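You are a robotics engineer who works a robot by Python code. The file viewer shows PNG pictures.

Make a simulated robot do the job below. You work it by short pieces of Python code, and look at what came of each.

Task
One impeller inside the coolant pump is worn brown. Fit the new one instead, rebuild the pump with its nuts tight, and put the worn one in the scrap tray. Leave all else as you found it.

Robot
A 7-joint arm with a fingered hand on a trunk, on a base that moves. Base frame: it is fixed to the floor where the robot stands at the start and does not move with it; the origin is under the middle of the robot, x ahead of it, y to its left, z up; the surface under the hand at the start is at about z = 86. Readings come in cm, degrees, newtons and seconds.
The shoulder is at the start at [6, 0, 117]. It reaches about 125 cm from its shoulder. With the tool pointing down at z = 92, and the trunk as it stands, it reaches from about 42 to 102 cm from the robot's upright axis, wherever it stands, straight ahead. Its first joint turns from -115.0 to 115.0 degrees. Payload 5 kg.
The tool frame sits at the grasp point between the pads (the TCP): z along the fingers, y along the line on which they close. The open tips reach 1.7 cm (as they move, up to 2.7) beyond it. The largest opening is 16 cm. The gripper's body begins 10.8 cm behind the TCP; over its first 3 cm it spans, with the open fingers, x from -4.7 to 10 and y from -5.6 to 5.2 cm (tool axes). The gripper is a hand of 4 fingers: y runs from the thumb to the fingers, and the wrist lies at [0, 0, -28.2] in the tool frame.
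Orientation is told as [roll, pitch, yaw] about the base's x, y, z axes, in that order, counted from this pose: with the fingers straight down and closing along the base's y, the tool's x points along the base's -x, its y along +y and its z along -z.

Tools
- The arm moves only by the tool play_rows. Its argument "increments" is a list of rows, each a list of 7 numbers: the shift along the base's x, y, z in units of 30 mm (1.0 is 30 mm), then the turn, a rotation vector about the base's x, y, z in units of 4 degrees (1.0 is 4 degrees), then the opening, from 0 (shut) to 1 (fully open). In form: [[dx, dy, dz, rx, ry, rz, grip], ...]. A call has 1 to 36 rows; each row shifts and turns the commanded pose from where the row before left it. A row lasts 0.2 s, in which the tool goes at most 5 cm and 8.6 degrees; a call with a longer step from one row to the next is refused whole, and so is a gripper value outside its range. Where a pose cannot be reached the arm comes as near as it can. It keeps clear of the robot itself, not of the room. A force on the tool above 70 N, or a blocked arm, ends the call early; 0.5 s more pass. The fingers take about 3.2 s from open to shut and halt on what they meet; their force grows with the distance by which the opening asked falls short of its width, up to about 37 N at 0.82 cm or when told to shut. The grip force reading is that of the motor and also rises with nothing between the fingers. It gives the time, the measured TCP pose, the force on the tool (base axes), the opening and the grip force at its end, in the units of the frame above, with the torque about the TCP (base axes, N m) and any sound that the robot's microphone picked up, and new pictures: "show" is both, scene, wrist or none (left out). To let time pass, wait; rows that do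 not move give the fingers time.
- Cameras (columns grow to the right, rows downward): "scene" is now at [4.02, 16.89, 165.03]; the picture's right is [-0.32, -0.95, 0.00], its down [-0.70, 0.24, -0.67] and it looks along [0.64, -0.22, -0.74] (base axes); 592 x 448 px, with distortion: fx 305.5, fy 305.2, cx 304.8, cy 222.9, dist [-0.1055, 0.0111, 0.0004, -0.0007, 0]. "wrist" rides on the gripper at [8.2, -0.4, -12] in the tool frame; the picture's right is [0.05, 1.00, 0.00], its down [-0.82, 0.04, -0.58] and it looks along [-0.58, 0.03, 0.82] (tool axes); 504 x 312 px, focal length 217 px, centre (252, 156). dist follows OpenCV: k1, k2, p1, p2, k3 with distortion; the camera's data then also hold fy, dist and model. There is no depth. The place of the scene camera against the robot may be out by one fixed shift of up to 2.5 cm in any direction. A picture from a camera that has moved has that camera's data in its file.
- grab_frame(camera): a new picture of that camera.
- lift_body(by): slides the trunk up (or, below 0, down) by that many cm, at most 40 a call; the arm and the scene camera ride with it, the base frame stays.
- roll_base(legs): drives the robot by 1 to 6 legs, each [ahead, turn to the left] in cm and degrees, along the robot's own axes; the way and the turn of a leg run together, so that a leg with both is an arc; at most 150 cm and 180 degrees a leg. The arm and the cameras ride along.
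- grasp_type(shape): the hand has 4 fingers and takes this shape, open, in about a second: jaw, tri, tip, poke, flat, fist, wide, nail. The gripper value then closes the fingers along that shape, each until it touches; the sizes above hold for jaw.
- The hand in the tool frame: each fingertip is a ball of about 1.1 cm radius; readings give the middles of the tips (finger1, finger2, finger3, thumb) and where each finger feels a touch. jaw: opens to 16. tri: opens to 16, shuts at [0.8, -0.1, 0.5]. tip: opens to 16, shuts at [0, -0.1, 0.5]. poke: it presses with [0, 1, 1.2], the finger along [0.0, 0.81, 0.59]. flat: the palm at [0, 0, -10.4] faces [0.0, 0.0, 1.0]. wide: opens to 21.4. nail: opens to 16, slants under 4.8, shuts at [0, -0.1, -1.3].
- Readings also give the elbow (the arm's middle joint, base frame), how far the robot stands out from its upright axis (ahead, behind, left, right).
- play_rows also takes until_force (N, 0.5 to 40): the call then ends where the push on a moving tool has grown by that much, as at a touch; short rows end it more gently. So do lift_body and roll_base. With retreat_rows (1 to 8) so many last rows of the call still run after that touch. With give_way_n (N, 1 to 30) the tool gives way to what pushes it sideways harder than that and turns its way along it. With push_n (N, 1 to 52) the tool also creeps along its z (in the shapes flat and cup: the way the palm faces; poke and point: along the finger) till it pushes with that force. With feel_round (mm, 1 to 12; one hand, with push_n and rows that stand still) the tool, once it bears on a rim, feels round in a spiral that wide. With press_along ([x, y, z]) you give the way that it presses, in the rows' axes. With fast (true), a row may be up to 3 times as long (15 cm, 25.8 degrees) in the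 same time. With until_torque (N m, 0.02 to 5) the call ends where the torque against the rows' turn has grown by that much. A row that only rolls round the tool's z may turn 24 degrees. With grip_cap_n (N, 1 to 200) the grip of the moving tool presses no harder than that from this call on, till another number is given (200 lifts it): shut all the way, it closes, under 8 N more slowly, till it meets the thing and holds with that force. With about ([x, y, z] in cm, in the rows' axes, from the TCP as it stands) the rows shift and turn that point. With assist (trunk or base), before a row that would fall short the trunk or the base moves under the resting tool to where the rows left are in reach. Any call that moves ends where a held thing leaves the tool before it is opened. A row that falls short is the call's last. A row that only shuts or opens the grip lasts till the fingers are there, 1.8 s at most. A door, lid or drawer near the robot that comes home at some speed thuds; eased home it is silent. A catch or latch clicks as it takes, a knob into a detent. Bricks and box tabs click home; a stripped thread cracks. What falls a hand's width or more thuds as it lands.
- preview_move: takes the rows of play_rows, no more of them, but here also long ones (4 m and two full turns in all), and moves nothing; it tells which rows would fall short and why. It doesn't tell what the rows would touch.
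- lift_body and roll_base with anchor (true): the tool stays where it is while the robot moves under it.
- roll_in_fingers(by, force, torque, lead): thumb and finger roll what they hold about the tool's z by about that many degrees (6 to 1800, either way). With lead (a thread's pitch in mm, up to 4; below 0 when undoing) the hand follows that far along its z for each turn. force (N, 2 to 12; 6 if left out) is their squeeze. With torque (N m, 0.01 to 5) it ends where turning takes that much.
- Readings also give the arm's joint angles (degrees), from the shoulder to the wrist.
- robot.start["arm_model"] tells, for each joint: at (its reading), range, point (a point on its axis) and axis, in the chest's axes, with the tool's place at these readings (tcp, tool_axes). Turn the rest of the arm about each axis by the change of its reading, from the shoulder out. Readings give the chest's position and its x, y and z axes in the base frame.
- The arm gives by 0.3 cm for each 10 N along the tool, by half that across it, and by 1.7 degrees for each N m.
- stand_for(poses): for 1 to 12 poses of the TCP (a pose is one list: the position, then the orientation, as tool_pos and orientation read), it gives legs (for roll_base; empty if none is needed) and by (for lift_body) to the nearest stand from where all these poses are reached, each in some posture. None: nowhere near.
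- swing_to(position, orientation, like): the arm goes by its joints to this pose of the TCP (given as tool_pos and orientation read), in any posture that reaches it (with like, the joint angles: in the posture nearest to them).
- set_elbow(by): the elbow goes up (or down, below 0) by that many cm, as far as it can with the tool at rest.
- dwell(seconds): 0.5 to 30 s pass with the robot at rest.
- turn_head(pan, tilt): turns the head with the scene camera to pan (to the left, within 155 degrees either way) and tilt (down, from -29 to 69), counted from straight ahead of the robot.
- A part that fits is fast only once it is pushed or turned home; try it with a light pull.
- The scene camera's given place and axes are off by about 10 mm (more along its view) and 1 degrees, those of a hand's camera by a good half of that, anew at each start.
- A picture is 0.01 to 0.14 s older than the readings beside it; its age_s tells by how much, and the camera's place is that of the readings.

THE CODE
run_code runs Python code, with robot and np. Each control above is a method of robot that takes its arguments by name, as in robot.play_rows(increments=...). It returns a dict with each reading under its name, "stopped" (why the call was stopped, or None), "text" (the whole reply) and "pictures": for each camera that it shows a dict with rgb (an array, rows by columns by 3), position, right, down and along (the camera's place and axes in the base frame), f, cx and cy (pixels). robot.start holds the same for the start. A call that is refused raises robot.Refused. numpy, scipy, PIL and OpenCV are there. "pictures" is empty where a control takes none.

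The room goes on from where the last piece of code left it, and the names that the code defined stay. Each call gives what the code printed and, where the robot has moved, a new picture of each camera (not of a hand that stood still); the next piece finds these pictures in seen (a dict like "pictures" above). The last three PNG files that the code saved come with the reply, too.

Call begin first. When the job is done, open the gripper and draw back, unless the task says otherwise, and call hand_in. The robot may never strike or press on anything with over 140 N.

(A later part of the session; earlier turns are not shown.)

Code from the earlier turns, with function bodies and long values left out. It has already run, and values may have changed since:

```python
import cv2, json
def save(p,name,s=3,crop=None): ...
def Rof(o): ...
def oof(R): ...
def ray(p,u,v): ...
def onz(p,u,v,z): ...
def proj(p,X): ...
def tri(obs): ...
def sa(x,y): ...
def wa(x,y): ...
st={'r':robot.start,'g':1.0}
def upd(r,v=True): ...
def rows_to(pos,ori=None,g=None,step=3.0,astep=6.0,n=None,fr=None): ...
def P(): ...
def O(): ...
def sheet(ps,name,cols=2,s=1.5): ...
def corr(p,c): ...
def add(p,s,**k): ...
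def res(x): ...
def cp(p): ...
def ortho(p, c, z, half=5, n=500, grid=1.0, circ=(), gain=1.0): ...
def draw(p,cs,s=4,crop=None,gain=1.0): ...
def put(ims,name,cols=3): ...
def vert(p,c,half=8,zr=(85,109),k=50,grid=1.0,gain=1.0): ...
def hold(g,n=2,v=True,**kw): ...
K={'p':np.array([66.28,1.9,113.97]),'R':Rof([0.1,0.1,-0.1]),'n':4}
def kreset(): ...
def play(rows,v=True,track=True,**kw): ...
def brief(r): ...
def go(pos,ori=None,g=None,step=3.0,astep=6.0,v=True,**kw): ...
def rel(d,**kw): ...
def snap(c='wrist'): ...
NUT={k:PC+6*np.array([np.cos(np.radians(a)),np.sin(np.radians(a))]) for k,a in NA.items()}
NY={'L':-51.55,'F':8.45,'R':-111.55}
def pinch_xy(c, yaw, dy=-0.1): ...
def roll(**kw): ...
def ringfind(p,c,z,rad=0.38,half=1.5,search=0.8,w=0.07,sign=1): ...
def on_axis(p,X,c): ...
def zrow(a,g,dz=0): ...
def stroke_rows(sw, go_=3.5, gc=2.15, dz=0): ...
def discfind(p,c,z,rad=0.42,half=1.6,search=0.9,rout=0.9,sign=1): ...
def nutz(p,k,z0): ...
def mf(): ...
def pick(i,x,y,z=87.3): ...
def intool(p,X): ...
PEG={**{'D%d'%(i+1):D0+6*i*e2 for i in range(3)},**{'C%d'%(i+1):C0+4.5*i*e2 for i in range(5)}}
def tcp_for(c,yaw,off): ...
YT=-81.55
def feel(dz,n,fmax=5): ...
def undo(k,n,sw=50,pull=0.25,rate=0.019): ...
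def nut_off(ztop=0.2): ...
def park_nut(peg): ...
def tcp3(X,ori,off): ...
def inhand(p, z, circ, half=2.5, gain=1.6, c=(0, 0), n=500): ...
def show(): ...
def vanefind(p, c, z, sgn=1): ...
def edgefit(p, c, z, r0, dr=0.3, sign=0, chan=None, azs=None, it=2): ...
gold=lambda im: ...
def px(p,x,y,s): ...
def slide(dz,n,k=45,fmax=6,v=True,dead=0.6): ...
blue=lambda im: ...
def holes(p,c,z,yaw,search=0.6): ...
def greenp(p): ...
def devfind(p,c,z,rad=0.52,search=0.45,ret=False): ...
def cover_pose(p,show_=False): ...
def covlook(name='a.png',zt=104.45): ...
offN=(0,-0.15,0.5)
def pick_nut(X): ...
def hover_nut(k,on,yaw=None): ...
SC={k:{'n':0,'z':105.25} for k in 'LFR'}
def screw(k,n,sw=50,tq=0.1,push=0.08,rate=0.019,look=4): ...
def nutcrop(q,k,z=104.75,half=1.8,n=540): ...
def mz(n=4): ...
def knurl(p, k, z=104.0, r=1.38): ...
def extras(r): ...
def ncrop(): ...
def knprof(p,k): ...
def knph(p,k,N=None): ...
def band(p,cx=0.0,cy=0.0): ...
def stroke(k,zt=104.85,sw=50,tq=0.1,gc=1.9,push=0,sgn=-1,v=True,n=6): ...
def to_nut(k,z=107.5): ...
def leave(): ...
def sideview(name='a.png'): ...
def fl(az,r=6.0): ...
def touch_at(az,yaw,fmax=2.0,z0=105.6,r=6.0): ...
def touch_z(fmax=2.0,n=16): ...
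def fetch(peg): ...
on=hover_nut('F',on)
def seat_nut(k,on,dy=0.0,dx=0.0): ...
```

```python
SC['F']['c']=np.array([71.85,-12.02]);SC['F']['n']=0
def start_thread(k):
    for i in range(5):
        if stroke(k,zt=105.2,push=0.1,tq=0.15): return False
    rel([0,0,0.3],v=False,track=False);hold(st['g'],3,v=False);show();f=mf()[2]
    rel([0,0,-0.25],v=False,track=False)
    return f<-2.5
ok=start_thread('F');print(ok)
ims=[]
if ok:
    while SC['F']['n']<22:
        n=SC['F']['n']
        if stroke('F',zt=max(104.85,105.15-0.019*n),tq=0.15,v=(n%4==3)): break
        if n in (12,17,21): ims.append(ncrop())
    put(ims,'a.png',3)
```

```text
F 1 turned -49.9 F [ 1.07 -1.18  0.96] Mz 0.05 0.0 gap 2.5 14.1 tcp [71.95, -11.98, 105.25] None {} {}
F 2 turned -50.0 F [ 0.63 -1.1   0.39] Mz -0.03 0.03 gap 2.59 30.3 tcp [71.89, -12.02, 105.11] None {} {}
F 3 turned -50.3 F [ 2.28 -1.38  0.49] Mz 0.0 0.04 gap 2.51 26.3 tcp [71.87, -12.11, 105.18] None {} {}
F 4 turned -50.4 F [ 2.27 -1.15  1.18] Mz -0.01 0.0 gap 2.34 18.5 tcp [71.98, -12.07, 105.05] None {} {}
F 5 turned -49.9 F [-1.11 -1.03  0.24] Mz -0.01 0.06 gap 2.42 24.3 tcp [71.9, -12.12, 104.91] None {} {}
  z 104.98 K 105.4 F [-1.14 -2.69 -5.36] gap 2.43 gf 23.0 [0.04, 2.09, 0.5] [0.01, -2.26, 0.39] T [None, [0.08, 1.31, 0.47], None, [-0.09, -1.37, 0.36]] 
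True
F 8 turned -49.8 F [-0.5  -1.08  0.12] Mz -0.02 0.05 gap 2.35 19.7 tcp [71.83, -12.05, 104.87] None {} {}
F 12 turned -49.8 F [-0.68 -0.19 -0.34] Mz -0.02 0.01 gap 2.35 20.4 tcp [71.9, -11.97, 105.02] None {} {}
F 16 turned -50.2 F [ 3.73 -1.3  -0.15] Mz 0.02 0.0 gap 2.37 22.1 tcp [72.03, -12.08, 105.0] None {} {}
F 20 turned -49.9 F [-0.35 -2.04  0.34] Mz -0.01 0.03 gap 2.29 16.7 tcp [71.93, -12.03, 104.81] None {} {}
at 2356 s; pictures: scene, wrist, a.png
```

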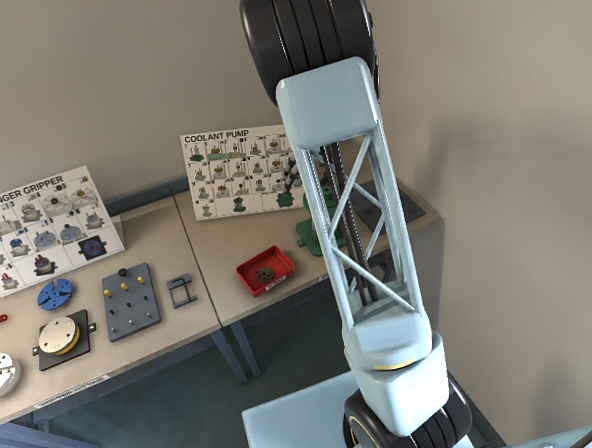

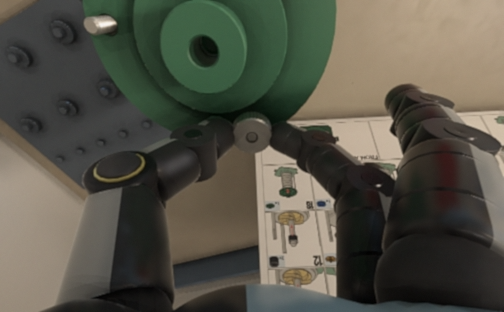

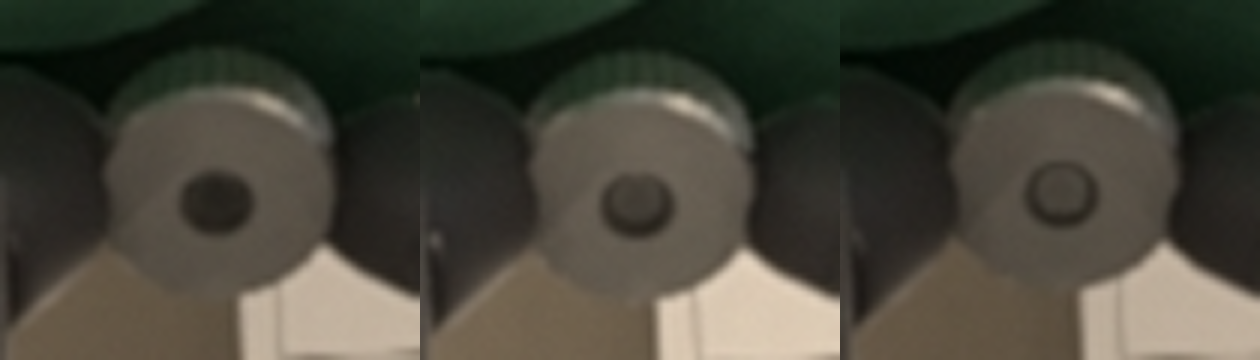

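```python
for i in range(4):
    if stroke('F',zt=104.85,tq=0.15): break
cF=ncrop();put([cF],'b.png',1)
leave()
on=fetch('D3')
on=hover_nut('R',on)
```

```text
F 23 turned -50.0 F [ 1.93 -2.1   0.03] Mz -0.01 0.03 gap 2.39 21.8 tcp [71.98, -12.1, 104.76] None {} {}
F 24 turned -50.1 F [-0.17 -3.47  0.27] Mz 0.03 0.03 gap 2.48 25.7 tcp [71.88, -12.04, 104.89] None {} {}
F 25 turned -49.7 F [-1.26 -0.64  0.19] Mz -0.01 0.01 gap 2.35 19.8 tcp [71.89, -12.06, 104.76] None {} {}
F 26 turned -50.3 F [ 1.52 -2.08  0.36] Mz 0.01 0.04 gap 2.44 24.9 tcp [71.86, -11.91, 104.87] None {} {}
D3 [ 83.64 -43.57] (array([ 83.69, -43.66,  88.45]), np.float32(69.754776))
  z 88.61 K 88.64 F [ 0.33 -0.48 -0.27] gap 3.89 gf 0.0 [-0.02, 2.9, 0.64] [0.02, -3.2, 0.4] T None 
in tool [-0.05 -0.12  0.19]
  z 88.59 K 88.64 F [-0.27  0.06 -0.08] gap 2.52 gf 24.4 [0.01, 2.08, 0.48] [-0.01, -2.34, 0.31] T [None, [0.01, 1.41, 0.52], None, [0.1, -1.21, 0.4]] 
  z 89.55 K 89.46 F [ 0.7 -0.2 -0.6] gap 2.53 gf 23.8 [0.01, 2.08, 0.48] [-0.01, -2.34, 0.31] T [None, [-0.16, 1.44, 0.47], None, [0.09, -1.31, 0.38]] 
  z 92.46 K 92.45 F [ 0.23  0.09 -0.35] gap 2.53 gf 23.6 [0.01, 2.08, 0.48] [-0.01, -2.34, 0.31] T [None, [-0.16, 1.42, 0.55], None, [0.07, -1.24, 0.37]] 
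held [0.02 0.09 0.2 ]
  z 108.68 K 108.66 F [ 0.16  0.01 -0.55] gap 2.53 gf 24.1 [0.01, 2.08, 0.48] [-0.01, -2.34, 0.31] T [None, [-0.15, 1.45, 0.52], None, [0.12, -1.3, 0.4]] 
held [0.03 0.11 0.2 ] rod in tool [0.01 0.17 4.26]
at 2417 s; pictures: scene, wrist, b.png, a.png
```

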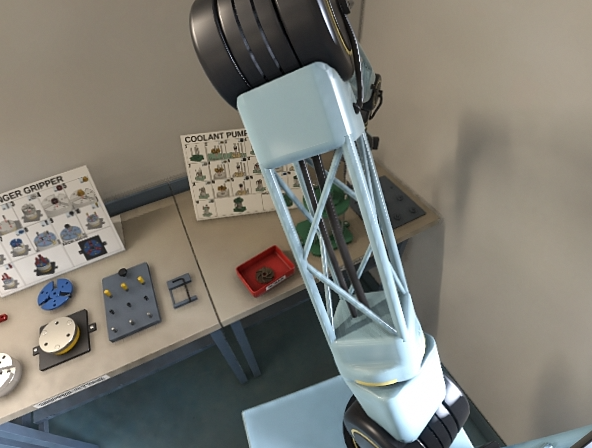

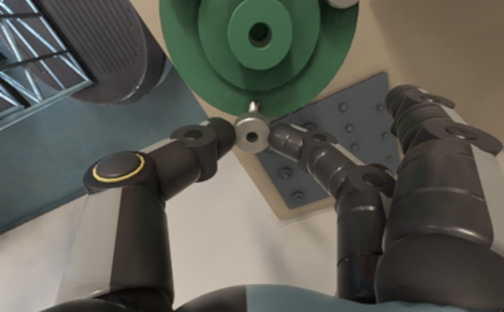

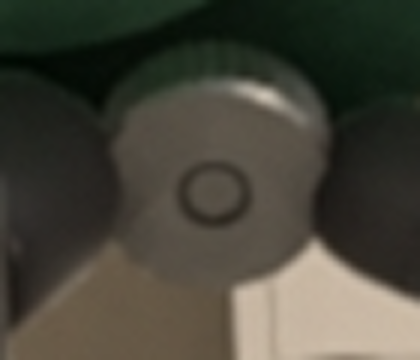

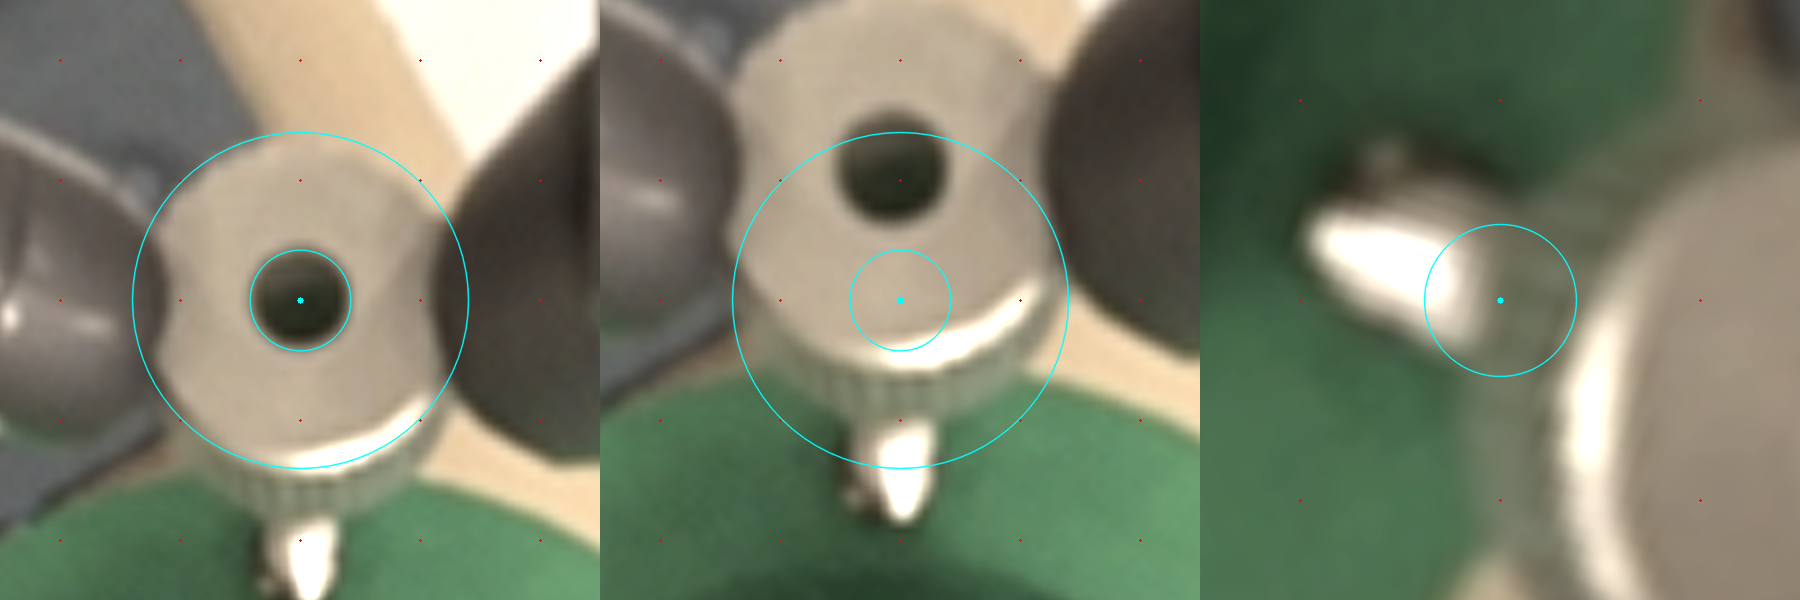

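```python
seat_nut('R',on,dy=0.09)
if P()[2]<105.7:
    for i in range(3):
        r=play([zrow(-25/3,st['g'])]+[zrow(0,st['g'])]*3,v=False,track=False);print(O(),mf(),r['moment'],r['tool_pos'],extras(r))
print(K['p'],NUT['R'],[ (k,v) for k,v in st['r'].items() if k.startswith('joint')])
```

```text
z 106.87 K 106.8 F [-0.16 -0.54 -0.21] gap 2.53 gf 24.6 [0.01, 2.08, 0.48] [-0.01, -2.34, 0.31] T [None, [-0.13, 1.41, 0.52], None, [0.16, -1.31, 0.41]] 
[ 63.65 -18.55 106.68] 106.65 [-0.26 -0.06 -0.8 ] 2.53 24.2 [None, [-0.08, 1.39, 0.52], None, [0.12, -1.23, 0.39]] 
[ 63.65 -18.55 106.56] 106.51 [ 0.2  -0.17 -0.49] 2.53 24.1 [None, [-0.13, 1.36, 0.49], None, [0.05, -1.27, 0.43]] 
[ 63.65 -18.55 106.44] 106.48 [ 0.21 -0.1  -0.71] 2.53 23.9 [None, [-0.13, 1.4, 0.56], None, [0.05, -1.28, 0.35]] 
[ 63.65 -18.55 106.32] 106.45 [ 0.12 -0.07 -0.57] 2.53 24.0 [None, [-0.05, 1.46, 0.49], None, [0.09, -1.26, 0.43]] 
[ 63.65 -18.55 106.2 ] 106.17 [ 0.1  -0.29 -0.6 ] 2.53 23.8 [None, [-0.11, 1.43, 0.54], None, [0.08, -1.29, 0.39]] 
[ 63.65 -18.55 106.08] 106.02 [ 0.37 -0.02 -0.33] 2.53 23.9 [None, [-0.11, 1.46, 0.5], None, [0.04, -1.3, 0.35]] 
[ 63.65 -18.55 105.96] 105.95 [-0.16 -0.11 -0.77] 2.53 23.7 [None, [-0.1, 1.42, 0.44], None, [0.13, -1.29, 0.39]] 
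[ 63.65 -18.55 105.84] 105.88 [ 0.02  0.31 -0.94] 2.53 24.1 [None, [-0.03, 1.43, 0.5], None, [0.17, -1.33, 0.4]] 
[ 63.65 -18.55 105.72] 105.66 [-0.04  0.06 -0.42] 2.53 23.9 [None, [-0.11, 1.44, 0.49], None, [0.11, -1.29, 0.45]] 
[ 63.65 -18.55 105.6 ] 105.61 [-0.05 -0.54 -0.41] 2.53 24.2 [None, [-0.09, 1.36, 0.43], None, [0.04, -1.31, 0.44]] 
[ 63.65 -18.55 105.48] 105.58 [-0.25 -0.27 -0.44] 2.53 23.9 [None, [-0.09, 1.45, 0.53], None, [0.14, -1.28, 0.36]] 
[ 63.65 -18.55 105.36] 105.43 [-0.79 -1.04  0.42] 2.53 23.7 [None, [-0.14, 1.45, 0.54], None, [0.08, -1.31, 0.38]] 
[ 63.63 -18.58 105.24] 105.4 [-0.89 -0.03  2.63] 2.54 24.8 [None, [-0.13, 1.4, 0.46], None, [0.07, -1.29, 0.36]] 
[0.  0.1 0.2] [  -0.1    0.1 -111.3]
[   0.     0.1 -119.7] [-0.8  -0.59  3.13] [-0.01, -0.03, 0.03] [63.68, -18.54, 105.39] {}
[   0.     0.1 -128.1] [-0.65 -0.39  3.23] [0.0, 0.0, 0.03] [63.68, -18.53, 105.39] {}
[   0.     0.2 -136.5] [-0.42 -0.72  3.54] [-0.03, 0.0, 0.03] [63.68, -18.52, 105.38] {}
[ 63.63 -18.58 105.24] [ 63.69 -18.51] [('joint angles', [-26.8, 36.2, -59.6, 109.2, 37.6, 56.8, -3.7]), ("joints allow a turn about the tool's z of", [200.0, -250.0])]
at 2433 s; pictures: scene, wrist
```

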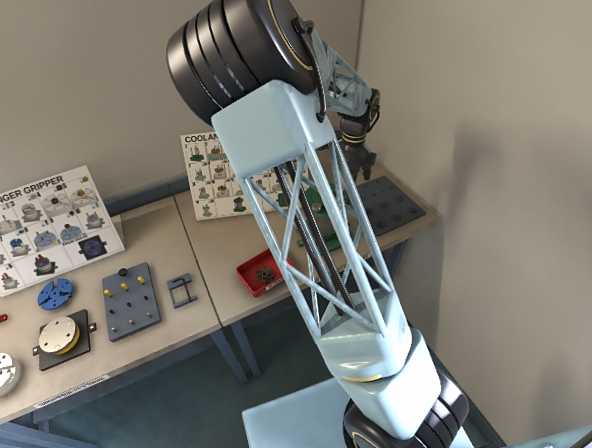

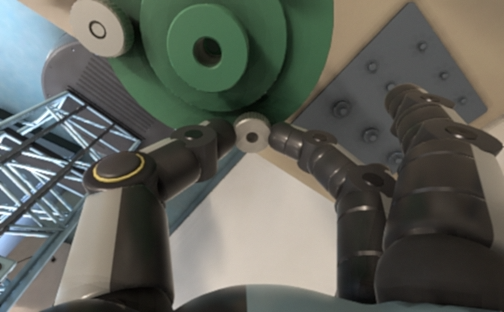

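```python
SC['R']['c']=np.array([63.66,-18.58]);SC['R']['n']=0
ok=start_thread('R');print(ok)
ims=[]
if ok:
    while SC['R']['n']<26:
        n=SC['R']['n']
        if stroke('R',zt=max(104.85,105.15-0.019*n),tq=0.15,v=(n%4==3 or n>22)): break
        if n in (12,17,21,25): ims.append(ncrop())
    put(ims,'a.png',4)
```

```text
R 1 turned -50.1 F [-2.57 -2.12  0.44] Mz -0.01 0.01 gap 2.67 35.8 tcp [63.63, -18.56, 105.16] None {} {}
R 2 turned -50.5 F [3.94 1.35 0.2 ] Mz -0.01 0.06 gap 2.43 22.8 tcp [63.69, -18.57, 105.22] None {} {}
R 3 turned -50.2 F [1.04 0.89 0.54] Mz 0.03 0.06 gap 2.37 19.9 tcp [63.67, -18.59, 105.23] None {} {}
R 4 turned -50.1 F [ 2.07 -0.34  0.16] Mz -0.02 0.04 gap 2.52 26.9 tcp [63.69, -18.57, 105.17] None {} {}
R 5 turned -50.4 F [2.04 0.23 0.44] Mz 0.02 0.04 gap 2.42 23.6 tcp [63.51, -18.53, 105.2] None {} {}
  z 105.24 K 105.4 F [ 3.66  0.73 -3.61] gap 2.42 gf 23.4 [-0.02, 2.06, 0.52] [0.0, -2.2, 0.24] T [None, [-0.04, 1.39, 0.55], None, [0.01, -1.3, 0.27]] 
True
R 8 turned -50.0 F [-0.1   0.1  -0.59] Mz 0.01 0.03 gap 2.16 12.4 tcp [63.8, -18.58, 105.18] None {} {}
R 12 turned -49.8 F [1.33 3.52 0.04] Mz 0.04 0.02 gap 2.32 19.8 tcp [63.78, -18.38, 105.06] None {} {}
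R 16 turned -49.8 F [ 1.66 -1.26 -0.34] Mz -0.04 0.03 gap 2.39 23.3 tcp [63.62, -18.55, 104.98] None {} {}
R 20 turned -50.1 F [ 0.59 -0.89  0.07] Mz -0.01 -0.01 gap 2.44 24.2 tcp [63.68, -18.55, 104.84] None {} {}
R 24 turned -49.7 F [-0.5   2.64  0.07] Mz -0.01 0.02 gap 2.42 24.0 tcp [63.71, -18.55, 104.92] None {} {}
R 25 turned -49.9 F [3.25 1.1  0.09] Mz 0.05 0.03 gap 2.47 25.5 tcp [63.73, -18.53, 104.87] None {} {}
R 26 turned -50.4 F [ 1.74  1.32 -0.09] Mz 0.04 0.0 gap 2.44 24.1 tcp [63.76, -18.51, 104.9] None {} {}
at 2585 s; pictures: scene, wrist, a.png
```

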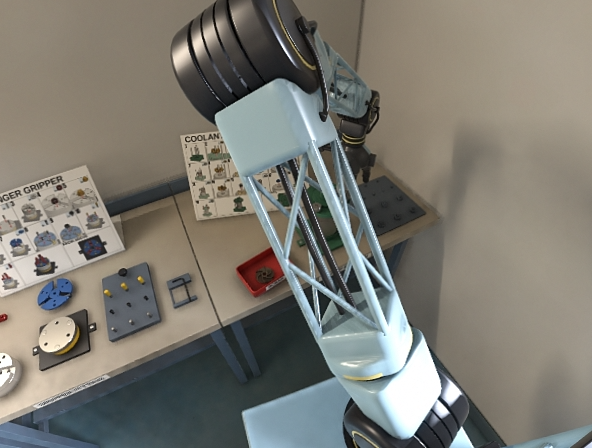

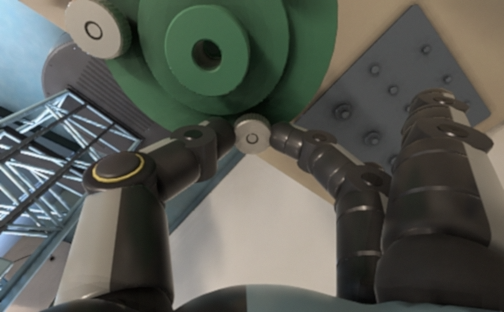

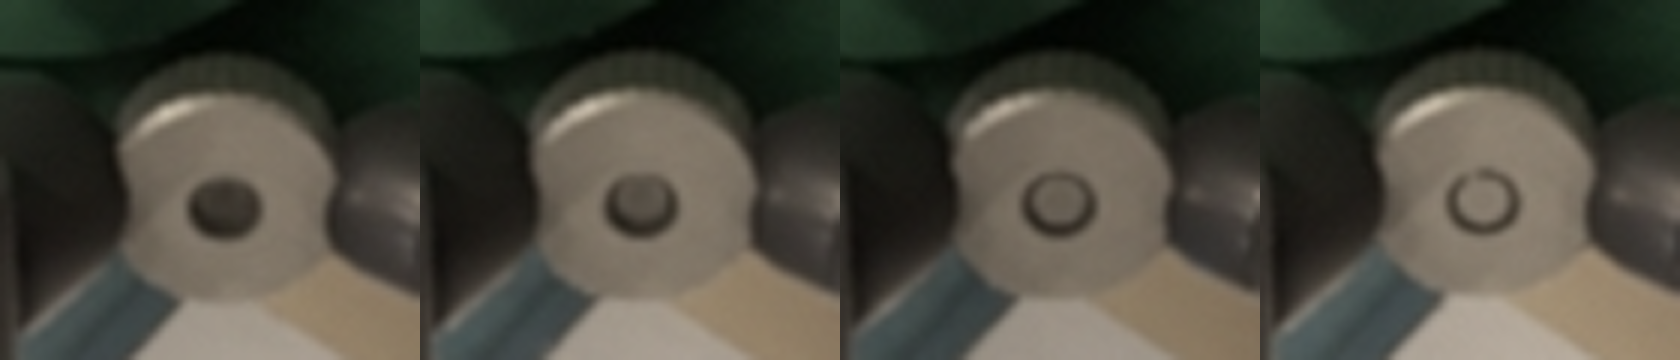

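```python
def hop(k):
    hold(3.8/16,2,v=False)
    rel([0,0,2.5],step=0.8,until_force=4,v=False)
    go([*K['p'][:2],109.5],step=1.5,v=False)
    go([*SC[k]['c'],109.5],NY[k]+25,g=3.5/16,step=1.5,astep=5,v=False)
    go([*SC[k]['c'],105.3],NY[k]+25,step=0.7,until_force=3,v=False)
    if st['r']['stopped']: brief(st['r']);return False
    return True
SC['L']['c']=np.array([62.15,-8.3]);SC['F']['c']=np.array([71.87,-12.06]);SC['R']['c']=np.array([63.70,-18.55])
ims=[];cur='R'
for k,n in (('R',2),('F',2),('L',1),('R',1),('F',1)):
    if k!=cur:
        if not hop(k): break
        cur=k
    for i in range(n):
        s_=stroke(k,zt=104.85,tq=0.12,n=8)
        if s_: break
    ims.append(ncrop())
put(ims,'a.png',3)
```

```text
R 27 turned -49.8 F [ 0.67 -1.16 -0.17] Mz -0.02 0.03 gap 2.32 19.9 tcp [63.76, -18.56, 104.95] None {} {}
R 28 turned -50.0 F [ 0.42 -0.76  0.1 ] Mz 0.03 0.01 gap 2.35 19.4 tcp [63.75, -18.56, 104.72] None {} {}
F 27 turned -50.0 F [-1.64 -0.72 -0.16] Mz 0.04 0.08 gap 2.46 26.0 tcp [71.79, -12.06, 104.83] None {} {}
F 28 turned -49.5 F [-1.09 -0.53  0.5 ] Mz -0.04 0.0 gap 2.32 19.6 tcp [71.79, -12.11, 104.93] None {} {}
L 29 turned -50.1 F [ 1.92 -1.32 -0.25] Mz -0.04 0.04 gap 2.43 22.7 tcp [61.99, -8.37, 104.87] None {} {}
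R 29 turned -50.5 F [ -9.5  -10.27   0.28] Mz 0.28 0.06 gap 2.21 15.3 tcp [63.49, -18.89, 104.87] None {} {}
F 29 turned -50.1 F [0.33 0.06 0.24] Mz -0.01 -0.01 gap 1.99 2.8 tcp [71.66, -12.12, 104.81] None {} {}
at 2669 s; pictures: scene, wrist, a.png
```

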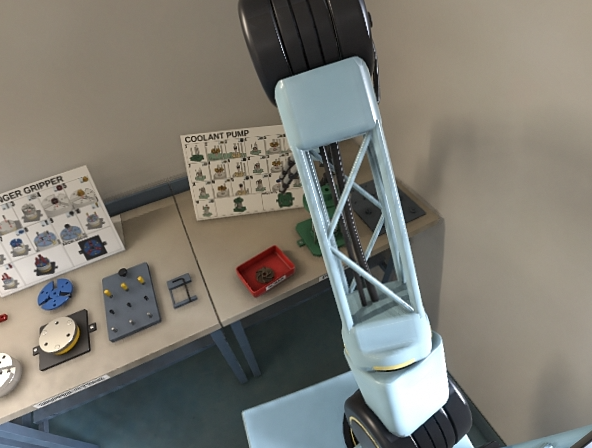

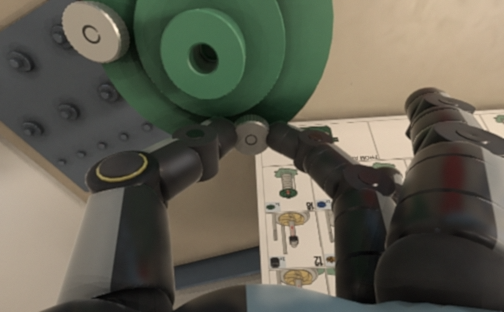

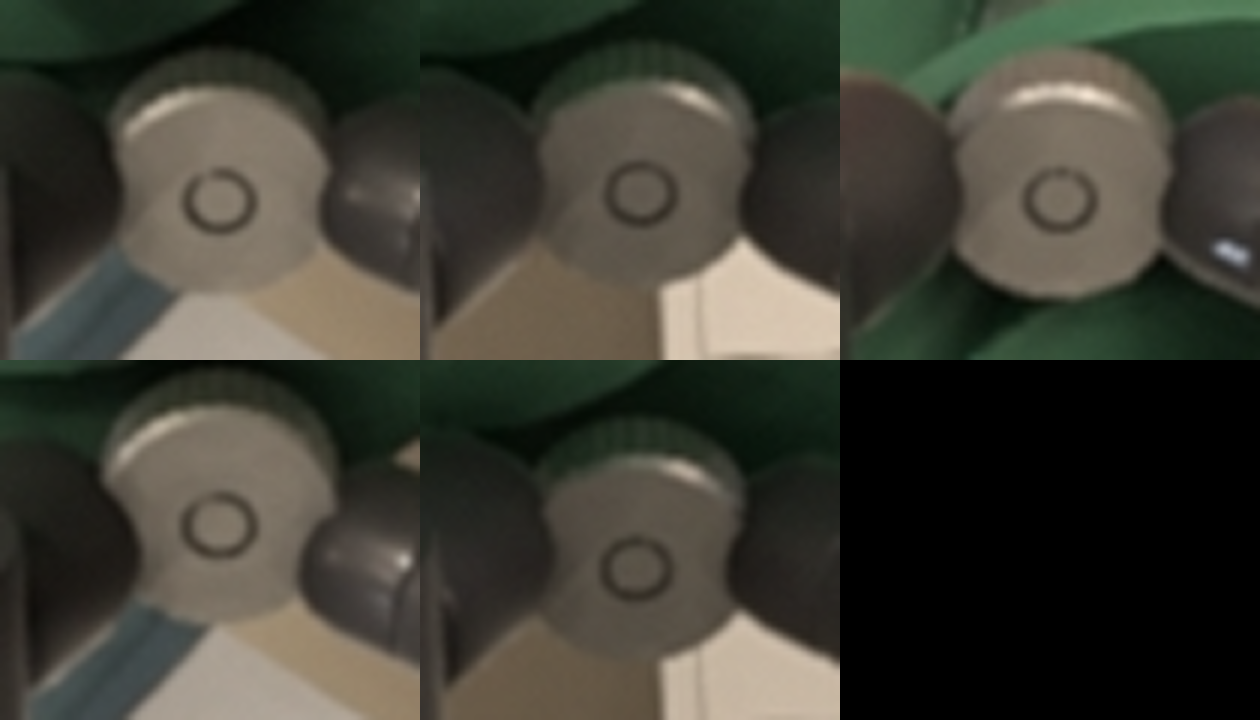

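```python
def band(p,cx=0.0,cy=0.0):
    q=cp(p);az=np.arange(-50,50.1,0.25);A=np.radians(az)
    im=p['rgb'].astype(np.float32).mean(2);rows=[]
    for z in np.arange(0.3,1.6,0.02):
        X=p['t']+(p['R']@np.stack([cx+1.38*np.cos(A),cy+1.38*np.sin(A),np.full(len(A),z)])).T
        uv=proj(q,X).astype(np.float32);rows.append(cv2.remap(im,uv[None,:,0],uv[None,:,1],cv2.INTER_CUBIC)[0])
    B=np.array(rows);H=B-cv2.GaussianBlur(B,(0,0),20,sigmaY=0.01)
    pr=H[15:40].mean(0)*np.hanning(len(az));z=(pr*np.exp(-1j*A*36)).sum()
    return np.clip(128+H*10,0,255).astype(np.uint8),round(-np.degrees(np.angle(z))/36,1),round(abs(z))
def fine(k,n=10,da=4,gc=1.8,tmax=0.15,zt=104.85,y0=20):
    hold(3.5/16,2,v=False)
    go([*SC[k]['c'],zt],NY[k]+y0,astep=5,v=False,track=False);hold(3.5/16,2,v=False)
    hold(gc/16,3,v=False);r=st['r'];p=snap()
    print('grip',r['finger_gap'],r['grip_force'],mf(),'Mz',r['moment'][2],r['touch'],band(p)[1:])
    fr=[p]
    for i in range(n):
        r=play([zrow(-da,st['g'])]+[zrow(0,st['g'])]*2,v=False,track=False,until_torque=tmax)
        p=snap();fr.append(p);m=(r['moment'][2]+2*mz(2))/3
        print(O()[2],'kn',band(p)[1:],'Mz',round(m,3),mf(),r['finger_gap'],r['grip_force'],r['tool_pos'],r['stopped'],extras(r))
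        if r['stopped'] or m>tmax or np.linalg.norm(mf())>9: break
    return fr
fr=fine('F')
put([cv2.resize(p['rgb'][105:165,215:285],None,fx=5,fy=5,interpolation=cv2.INTER_CUBIC) for p in (fr[0],fr[len(fr)//2],fr[-1])],'a.png',3)
```

```text
grip 2.36 25.9 [-0.23 -0.92  0.28] Mz 0.03 [None, [0.03, 1.35, 0.47], None, [0.11, -1.43, 0.43]] (np.float64(-5.0), 71)
24.6 kn (np.float64(4.8), 101) Mz 0.037 [-1.14 -2.63 -0.15] 2.35 25.5 [71.74, -12.16, 104.77] None {}
20.3 kn (np.float64(3.7), 130) Mz 0.037 [-1.36 -2.02  0.08] 2.21 19.9 [71.75, -12.1, 104.79] None {}
16.5 kn (np.float64(3.2), 161) Mz 0.037 [-1.05 -0.43 -0.12] 2.21 18.7 [71.75, -12.11, 104.8] None {}
12.3 kn (np.float64(3.0), 144) Mz 0.077 [-0.7  -0.17 -0.1 ] 2.21 19.2 [71.75, -12.12, 104.8] None {}
8.5 kn (np.float64(3.4), 150) Mz 0.057 [-1.19 -0.19  0.04] 2.21 18.8 [71.75, -12.12, 104.8] None {}
4.3 kn (np.float64(3.3), 163) Mz 0.05 [-0.94 -0.39 -0.45] 2.21 18.6 [71.76, -12.12, 104.81] None {}
0.6 kn (np.float64(2.9), 189) Mz 0.063 [ 2.21 -0.99 -0.43] 2.21 19.7 [71.74, -12.11, 104.81] None {}
-3.4 kn (np.float64(3.2), 263) Mz 0.073 [-0.14 -0.55 -0.08] 2.21 18.9 [71.75, -12.11, 104.8] None {}
-7.3 kn (np.float64(3.5), 184) Mz 0.067 [ 0.19 -0.23 -0.08] 2.21 19.2 [71.75, -12.11, 104.79] None {}
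-11.2 kn (np.float64(3.3), 177) Mz 0.07 [-1.08 -0.14 -0.07] 2.21 19.1 [71.76, -12.12, 104.8] None {}
at 2693 s; pictures: scene, wrist, a.png
```

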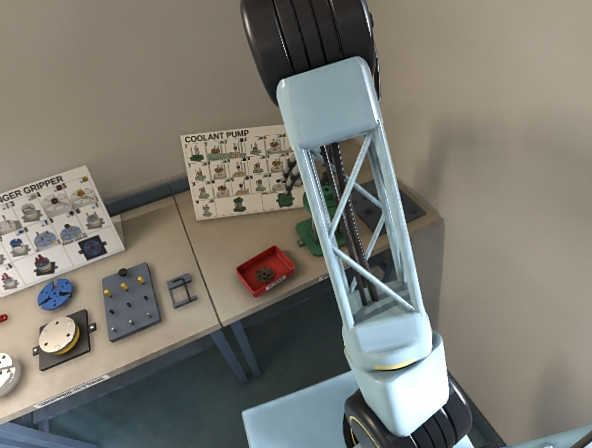

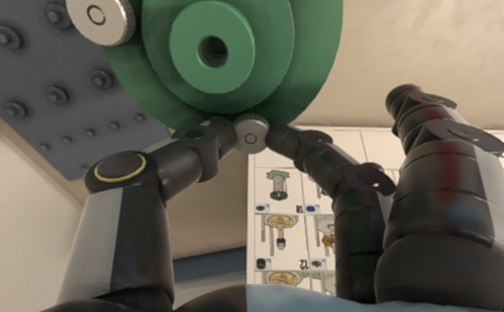

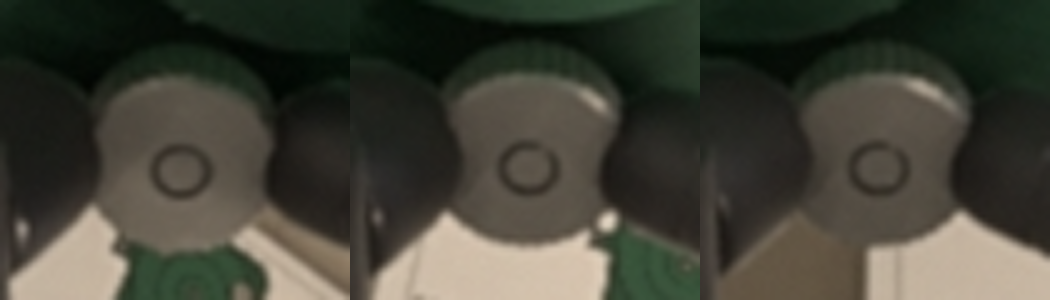

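```python
ims=[]
for k in 'LR':
    if not hop(k): break
    print(k);fr=fine(k,n=9,da=5)
    ims+=[cv2.resize(p['rgb'][105:165,215:285],None,fx=5,fy=5,interpolation=cv2.INTER_CUBIC) for p in (fr[0],fr[len(fr)//2],fr[-1])]
put(ims,'a.png',3)
```

```text
L
grip 2.4 28.4 [-0.3  -0.28  0.04] Mz 0.03 [None, [-0.09, 1.39, 0.49], None, [0.15, -1.37, 0.33]] (np.float64(2.1), 369)
-36.5 kn (np.float64(2.2), 296) Mz 0.007 [-0.48 -0.74 -0.49] 2.46 27.9 [62.08, -8.45, 104.83] None {}
-41.5 kn (np.float64(2.3), 323) Mz 0.023 [-0.12 -0.08  0.19] 2.46 28.3 [62.08, -8.45, 104.81] None {}
-46.6 kn (np.float64(2.4), 225) Mz 0.02 [-0.43 -0.31 -0.21] 2.46 28.3 [62.09, -8.44, 104.83] None {}
-51.4 kn (np.float64(2.3), 196) Mz 0.03 [-0.52 -0.43  0.34] 2.46 28.2 [62.09, -8.45, 104.82] None {}
-56.5 kn (np.float64(2.2), 110) Mz 0.06 [-0.52 -0.57  0.05] 2.46 27.8 [62.09, -8.44, 104.82] None {}
-61.6 kn (np.float64(2.4), 140) Mz 0.033 [-0.63 -0.53 -0.11] 2.46 28.6 [62.09, -8.44, 104.81] None {}
-66.6 kn (np.float64(1.6), 49) Mz 0.047 [-1.57 -1.97 -0.15] 2.46 28.2 [62.1, -8.43, 104.84] None {}
-71.6 kn (np.float64(1.1), 35) Mz 0.06 [-1.3  -0.62  0.05] 2.46 28.0 [62.1, -8.44, 104.83] None {}
-76.3 kn (np.float64(-1.8), 75) Mz 0.053 [-0.88 -0.5   0.26] 2.46 27.7 [62.1, -8.44, 104.84] None {}
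R
grip 2.19 22.7 [ 0.5  -0.54  0.8 ] Mz 0.03 [None, [0.07, 1.35, 0.35], None, [0.03, -1.38, 0.25]] (np.float64(4.8), 98)
-96.5 kn (np.float64(3.2), 65) Mz 0.057 [ 0.53 -0.95  1.52] 2.03 11.9 [63.69, -18.66, 104.7] None {}
-101.6 kn (np.float64(-3.8), 68) Mz 0.03 [ 0.05 -0.79  1.49] 1.93 6.2 [63.66, -18.66, 104.82] None {}
-106.4 kn (np.float64(4.5), 60) Mz 0.023 [-0.07  0.46  1.72] 1.88 4.7 [63.72, -18.53, 104.69] None {}
-111.7 kn (np.float64(2.1), 71) Mz -0.003 [ 0.05 -0.98  1.6 ] 1.88 3.9 [63.71, -18.56, 104.71] None {}
-116.5 kn (np.float64(-2.6), 95) Mz 0.027 [-0.47 -0.62  2.46] 1.86 1.9 [63.67, -18.57, 104.73] None {}
-121.5 kn (np.float64(2.3), 144) Mz -0.003 [ 0.32 -0.02  1.96] 1.73 1.2 [63.7, -18.56, 104.71] None {}
-126.8 kn (np.float64(-4.2), 129) Mz -0.003 [-0.26  0.42  2.89] 1.97 6.4 [63.72, -18.55, 104.71] None {}
-131.7 kn (np.float64(-4.3), 142) Mz 0.017 [-0.87  0.3   2.66] 1.91 6.3 [63.63, -18.53, 104.83] None {}
-136.6 kn (np.float64(-0.8), 131) Mz 0.013 [-0.38 -0.4   2.57] 1.8 2.0 [63.62, -18.46, 104.8] None {}
at 2751 s; pictures: scene, wrist, a.png
```

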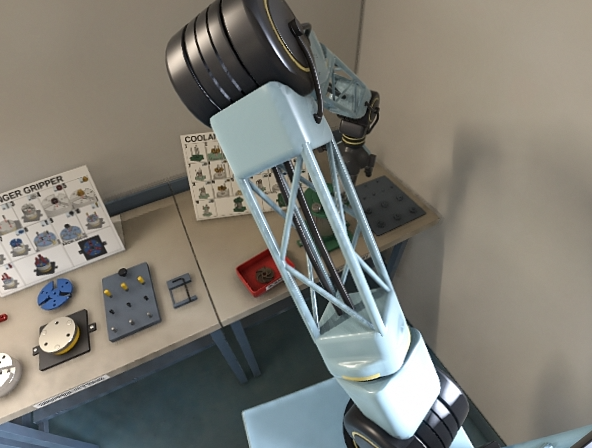

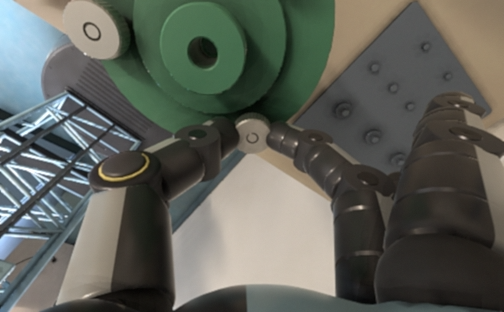

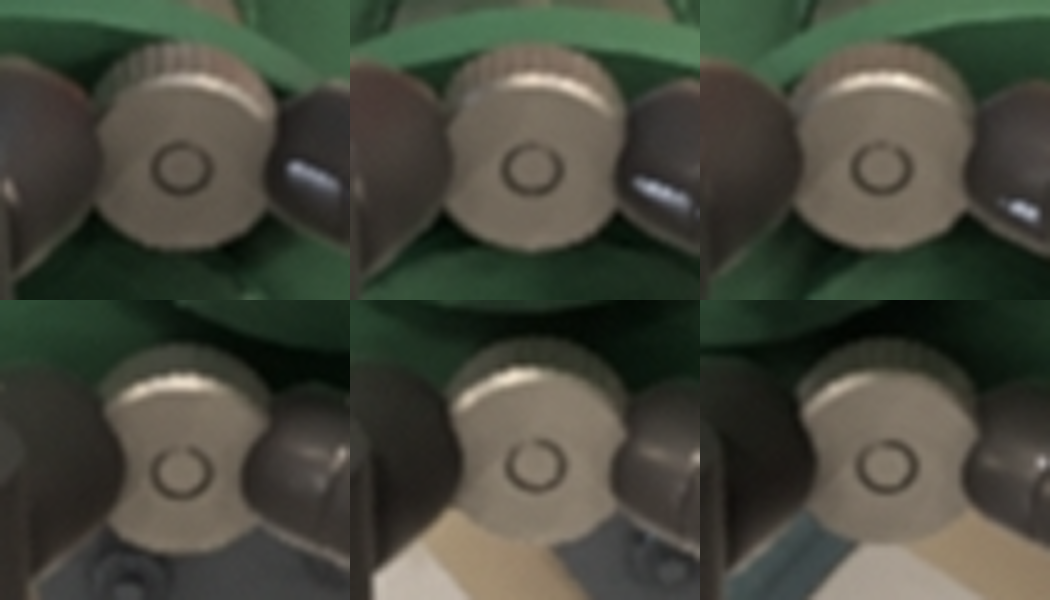

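```python
hold(3.8/16,2,v=False)
rel([0,0,2.5],step=0.8,until_force=4,v=False)
go([*K['p'][:2],111],step=1.5,v=False)
upd(robot.grasp_type(shape='nail'),False);st['g']=1
hold(3.6/16,3,v=False);hold(3.6/16,3,v=False)
YS={'R':NY['R'],'F':NY['F'],'L':NY['L']+22}
def nail_down(k):
    go([*K['p'][:2],max(K['p'][2],109)],step=1.5,v=False)
    go([*SC[k]['c'],109],YS[k],g=3.6/16,step=1.5,astep=5,v=False)
    go([*SC[k]['c'],105.2],YS[k],step=0.7,until_force=3,v=False)
    go([*SC[k]['c'],103.3],YS[k],step=0.35,until_force=3,v=False);hold(st['g'],2,v=False);show()
    if abs(mf()[2])<1: feel(-0.1,8,fmax=1.2)
    p=snap();X=discfind(p,NUT[k],104.68,rad=1.3,rout=1.6,half=2.6,search=0.6,sign=-1)[0];Y=ringfind(p,NUT[k],104.68);print('nut in tool',intool(p,X),intool(p,Y))
    return p
p=nail_down('R')
put([inhand(p,p['t'][2]-104.68,[0.42,1.4],half=4,n=700)],'a.png',1)
```

```text
z 103.14 K 103.27 F [-0.09  0.23 -0.34] gap 3.61 gf 0.1 [0.04, 2.78, -1.17] [-0.01, -3.13, -1.39] T None 
103.17 [63.65, -18.6, 103.11] [0.11 0.28 0.58] gap 3.61 0.0 None 
103.07 [63.66, -18.5, 102.97] [ 0.03 -0.05 -0.39] gap 3.61 0.0 None 
102.97 [63.66, -18.5, 102.97] [ 0.38  0.04 -0.22] gap 3.61 0.1 None 
102.87 [63.66, -18.56, 102.88] [-0.29  0.14  0.2 ] gap 3.61 0.0 None 
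102.77 [63.67, -18.55, 102.84] [ 0.04 -0.01  2.11] gap 3.68 0.1 None 
nut in tool [ 0.63  0.02 -1.88] [-0.01  0.03 -1.88]
at 2772 s; pictures: scene, wrist, a.png
```

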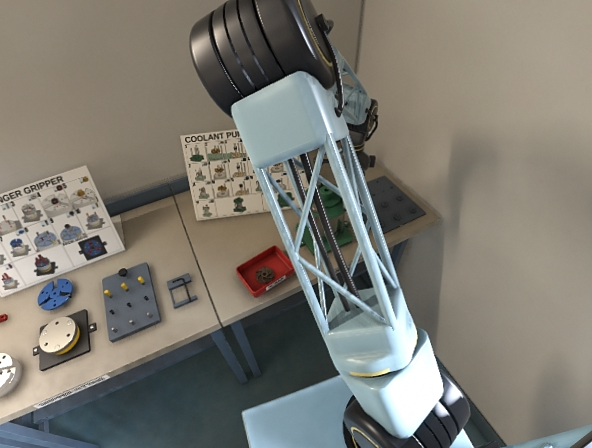

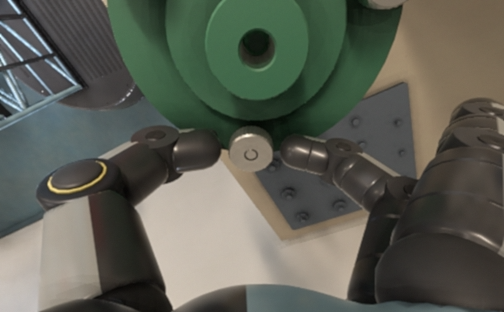

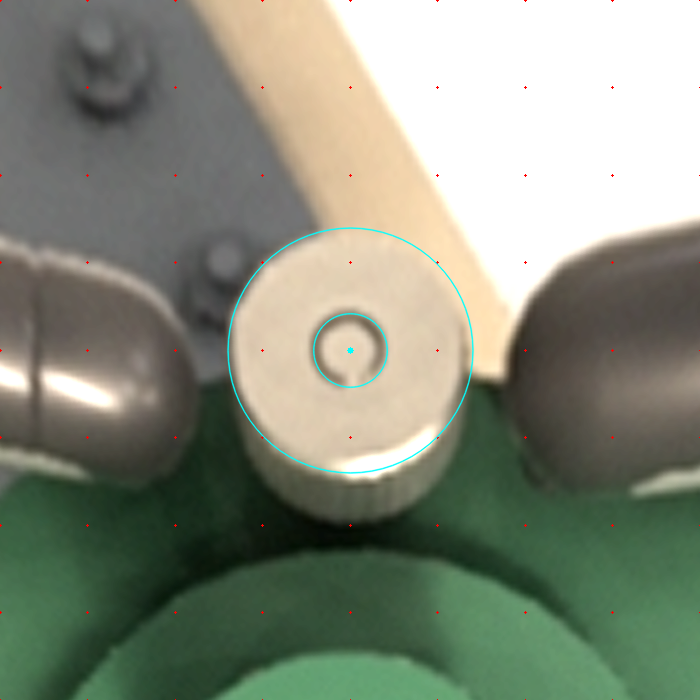

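```python
def band2(p,z0=-1.6):
    q=cp(p);az=np.arange(-50,50.1,0.25);A=np.radians(az)
    Y=intool(p,ringfind(p,p['t'],104.68,search=0.6));cx,cy=Y[:2];z0=Y[2]+0.25
    im=p['rgb'].astype(np.float32).mean(2);rows=[]
    for z in np.arange(z0,z0+1.0,0.02):
        X=p['t']+(p['R']@np.stack([cx+1.38*np.cos(A),cy+1.38*np.sin(A),np.full(len(A),z)])).T
        uv=proj(q,X).astype(np.float32);rows.append(cv2.remap(im,uv[None,:,0],uv[None,:,1],cv2.INTER_CUBIC)[0])
    B=np.array(rows);H=B-cv2.GaussianBlur(B,(0,0),20,sigmaY=0.01)
    pr=H[12:42].mean(0)*np.hanning(len(az));z=(pr*np.exp(-1j*A*36)).sum()
    return np.clip(128+H*12,0,255).astype(np.uint8),float(round(-np.degrees(np.angle(z))/36,1)),round(abs(z))
def fine2(k,n=7,da=3,gc=1.8,tmax=0.16):
    hold(gc/16,3,v=False);r=st['r'];p=snap()
    print('grip',r['finger_gap'],r['grip_force'],mf(),'Mz',r['moment'][2],r['touch'],band2(p)[1:])
    fr=[p];m=0
    for i in range(n):
        r=play([zrow(-da,st['g'])]+[zrow(0,st['g'])]*2,v=False,track=False)
        p=snap();fr.append(p);m=(r['moment'][2]+2*mz(2))/3
        print(O()[2],'kn',band2(p)[1:],'Mz',round(m,3),mf(),r['finger_gap'],r['grip_force'],r['tool_pos'],[i for i,t in enumerate(r.get('touch') or []) if t],r['stopped'],extras(r))
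        if r['stopped'] or m>tmax or np.linalg.norm(mf())>9: break
    return fr,m
def crops(fr): return [cv2.resize(p['rgb'][118:183,212:290],None,fx=5,fy=5,interpolation=cv2.INTER_CUBIC) for p in (fr[0],fr[len(fr)//2],fr[-1])]
rel(np.array([0,0,0.1])+0.08*K['R'][:,1],v=False,track=False)
fr,m=fine2('R')
put(crops(fr),'a.png',3)
```

```text
grip 2.09 25.7 [-0.13  0.17  0.9 ] Mz -0.01 [None, [0.04, 1.23, -1.28], None, [0.01, -1.52, -1.5]] (-0.0, 80)
-114.4 kn (-1.0, 113) Mz 0.037 [ 0.19 -0.34  0.59] 1.9 3.9 [63.73, -18.7, 102.78] [1, 3] None {}
-117.5 kn (-4.8, 82) Mz 0.087 [ 0.    0.29 -0.03] 1.91 4.8 [63.72, -18.69, 102.79] [1, 3] None {}
-120.5 kn (1.5, 85) Mz 0.12 [ 2.52 -0.13  0.65] 1.92 4.8 [63.82, -18.57, 102.88] [1, 3] None {}
-123.4 kn (-0.5, 101) Mz 0.07 [1.2  1.13 0.3 ] 1.92 4.7 [63.85, -18.54, 102.89] [1, 3] None {}
-126.6 kn (-3.8, 141) Mz 0.05 [ 1.43 -0.32 -0.15] 1.93 4.4 [63.81, -18.61, 102.88] [1, 3] None {}
-129.8 kn (2.5, 93) Mz 0.017 [ 1.1  -0.39  0.19] 1.93 5.8 [63.82, -18.61, 102.85] [1, 3] None {}
-132.4 kn (0.6, 133) Mz 0.057 [ 3.17 -1.01  0.78] 1.93 5.0 [63.81, -18.58, 102.85] [1, 3] None {}
at 2786 s; pictures: scene, wrist, a.png
```

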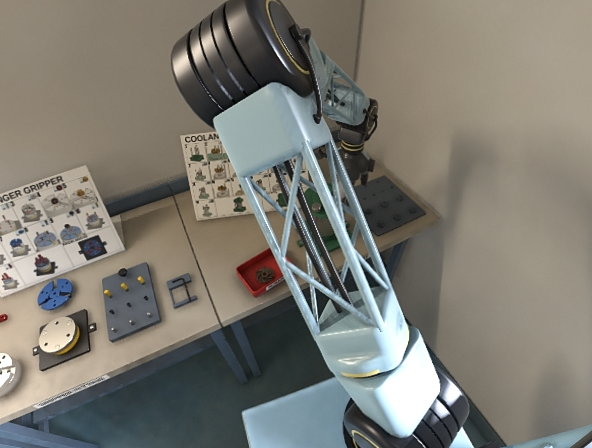

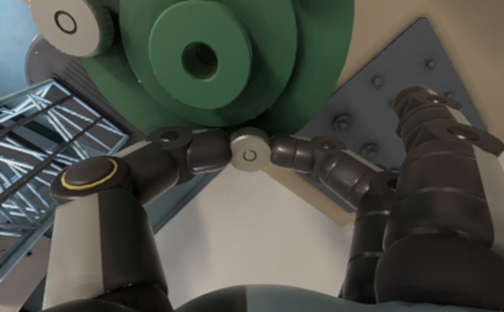

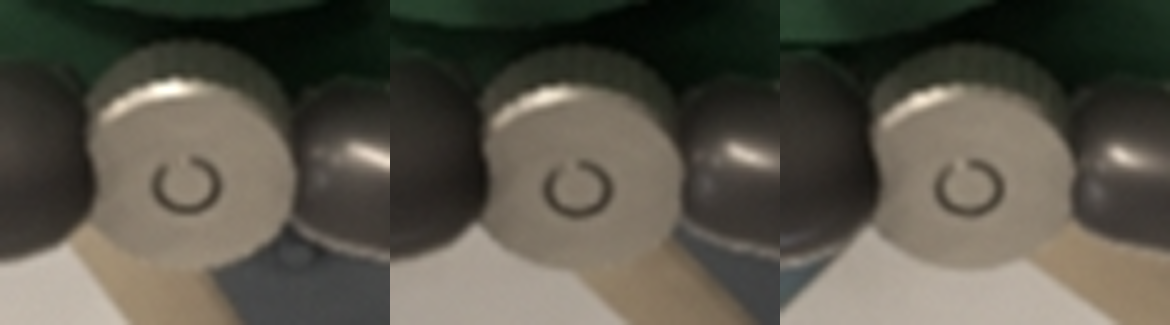

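```python
def nail_up():
    hold(3.6/16,3,v=False);kreset()
    rel([0,0,3],step=0.6,until_force=4,v=False)
    if st['r']['stopped']: brief(st['r'])
def centre(p,k):
    Y=intool(p,ringfind(p,NUT[k],104.68));d=p['R']@np.array([Y[0],Y[1]+0.08,0])
    rel([0.8*d[0],0.8*d[1],0.1],v=False,track=False)
nail_up()
p=nail_down('F');centre(p,'F')
fr,m=fine2('F',gc=1.1)
put(crops(fr),'a.png',3)
```

```text
z 103.29 K 103.3 F [-0.29  0.07  0.16] gap 3.62 gf 0.0 [0.0, 2.86, -1.19] [-0.07, -3.02, -1.36] T None 
103.2 [71.88, -12.19, 102.93] [-0.22 -0.03 -0.09] gap 3.62 0.1 None 
103.1 [71.88, -12.19, 102.93] [-0.12  0.12  0.18] gap 3.62 0.2 None 
103.0 [71.9, -12.09, 103.08] [ 0.   -0.02 -0.33] gap 3.62 0.1 None 
102.9 [71.86, -12.01, 102.77] [-0.31  0.27  0.02] gap 3.62 0.1 None 
102.8 [71.77, -12.17, 102.88] [-0.25  0.23  0.93] gap 3.62 0.0 None 
102.7 [71.76, -12.15, 102.85] [-0.56  0.27  2.51] gap 3.66 0.1 None 
nut in tool [ 0.55  0.12 -1.92] [-0.03  0.1  -1.92]
grip 1.63 25.9 [1.54 0.47 0.55] Mz 0.04 [None, [0.1, 1.28, -1.38], None, [0.13, -1.35, -1.48]] (1.6, 168)
5.5 kn (-0.8, 191) Mz 0.077 [ 2.46 -1.16  0.7 ] 1.62 24.1 [71.94, -12.1, 102.86] [1, 3] None {}
2.5 kn (-2.7, 179) Mz 0.067 [ 2.18 -1.05  0.19] 1.62 24.3 [71.87, -12.0, 102.82] [1, 3] None {}
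-0.5 kn (-2.6, 225) Mz 0.1 [ 3.12 -0.6   0.32] 1.62 23.8 [71.86, -12.0, 102.82] [1, 3] None {}
-3.2 kn (-3.8, 287) Mz 0.097 [ 1.31 -1.08  0.61] 1.62 23.6 [71.89, -12.01, 102.82] [1, 3] None {}
-6.6 kn (4.7, 268) Mz 0.093 [ 1.33 -2.76  0.42] 1.62 23.8 [71.86, -12.0, 102.82] [1, 3] None {}
-9.7 kn (3.2, 301) Mz 0.09 [ 1.45 -3.78  0.51] 1.62 23.4 [71.85, -11.99, 102.81] [1, 3] None {}
-12.8 kn (3.0, 224) Mz 0.107 [-0.49 -3.3   0.1 ] 1.63 24.7 [71.88, -11.99, 102.8] [1, 3] None {}
at 2821 s; pictures: scene, wrist, a.png
```

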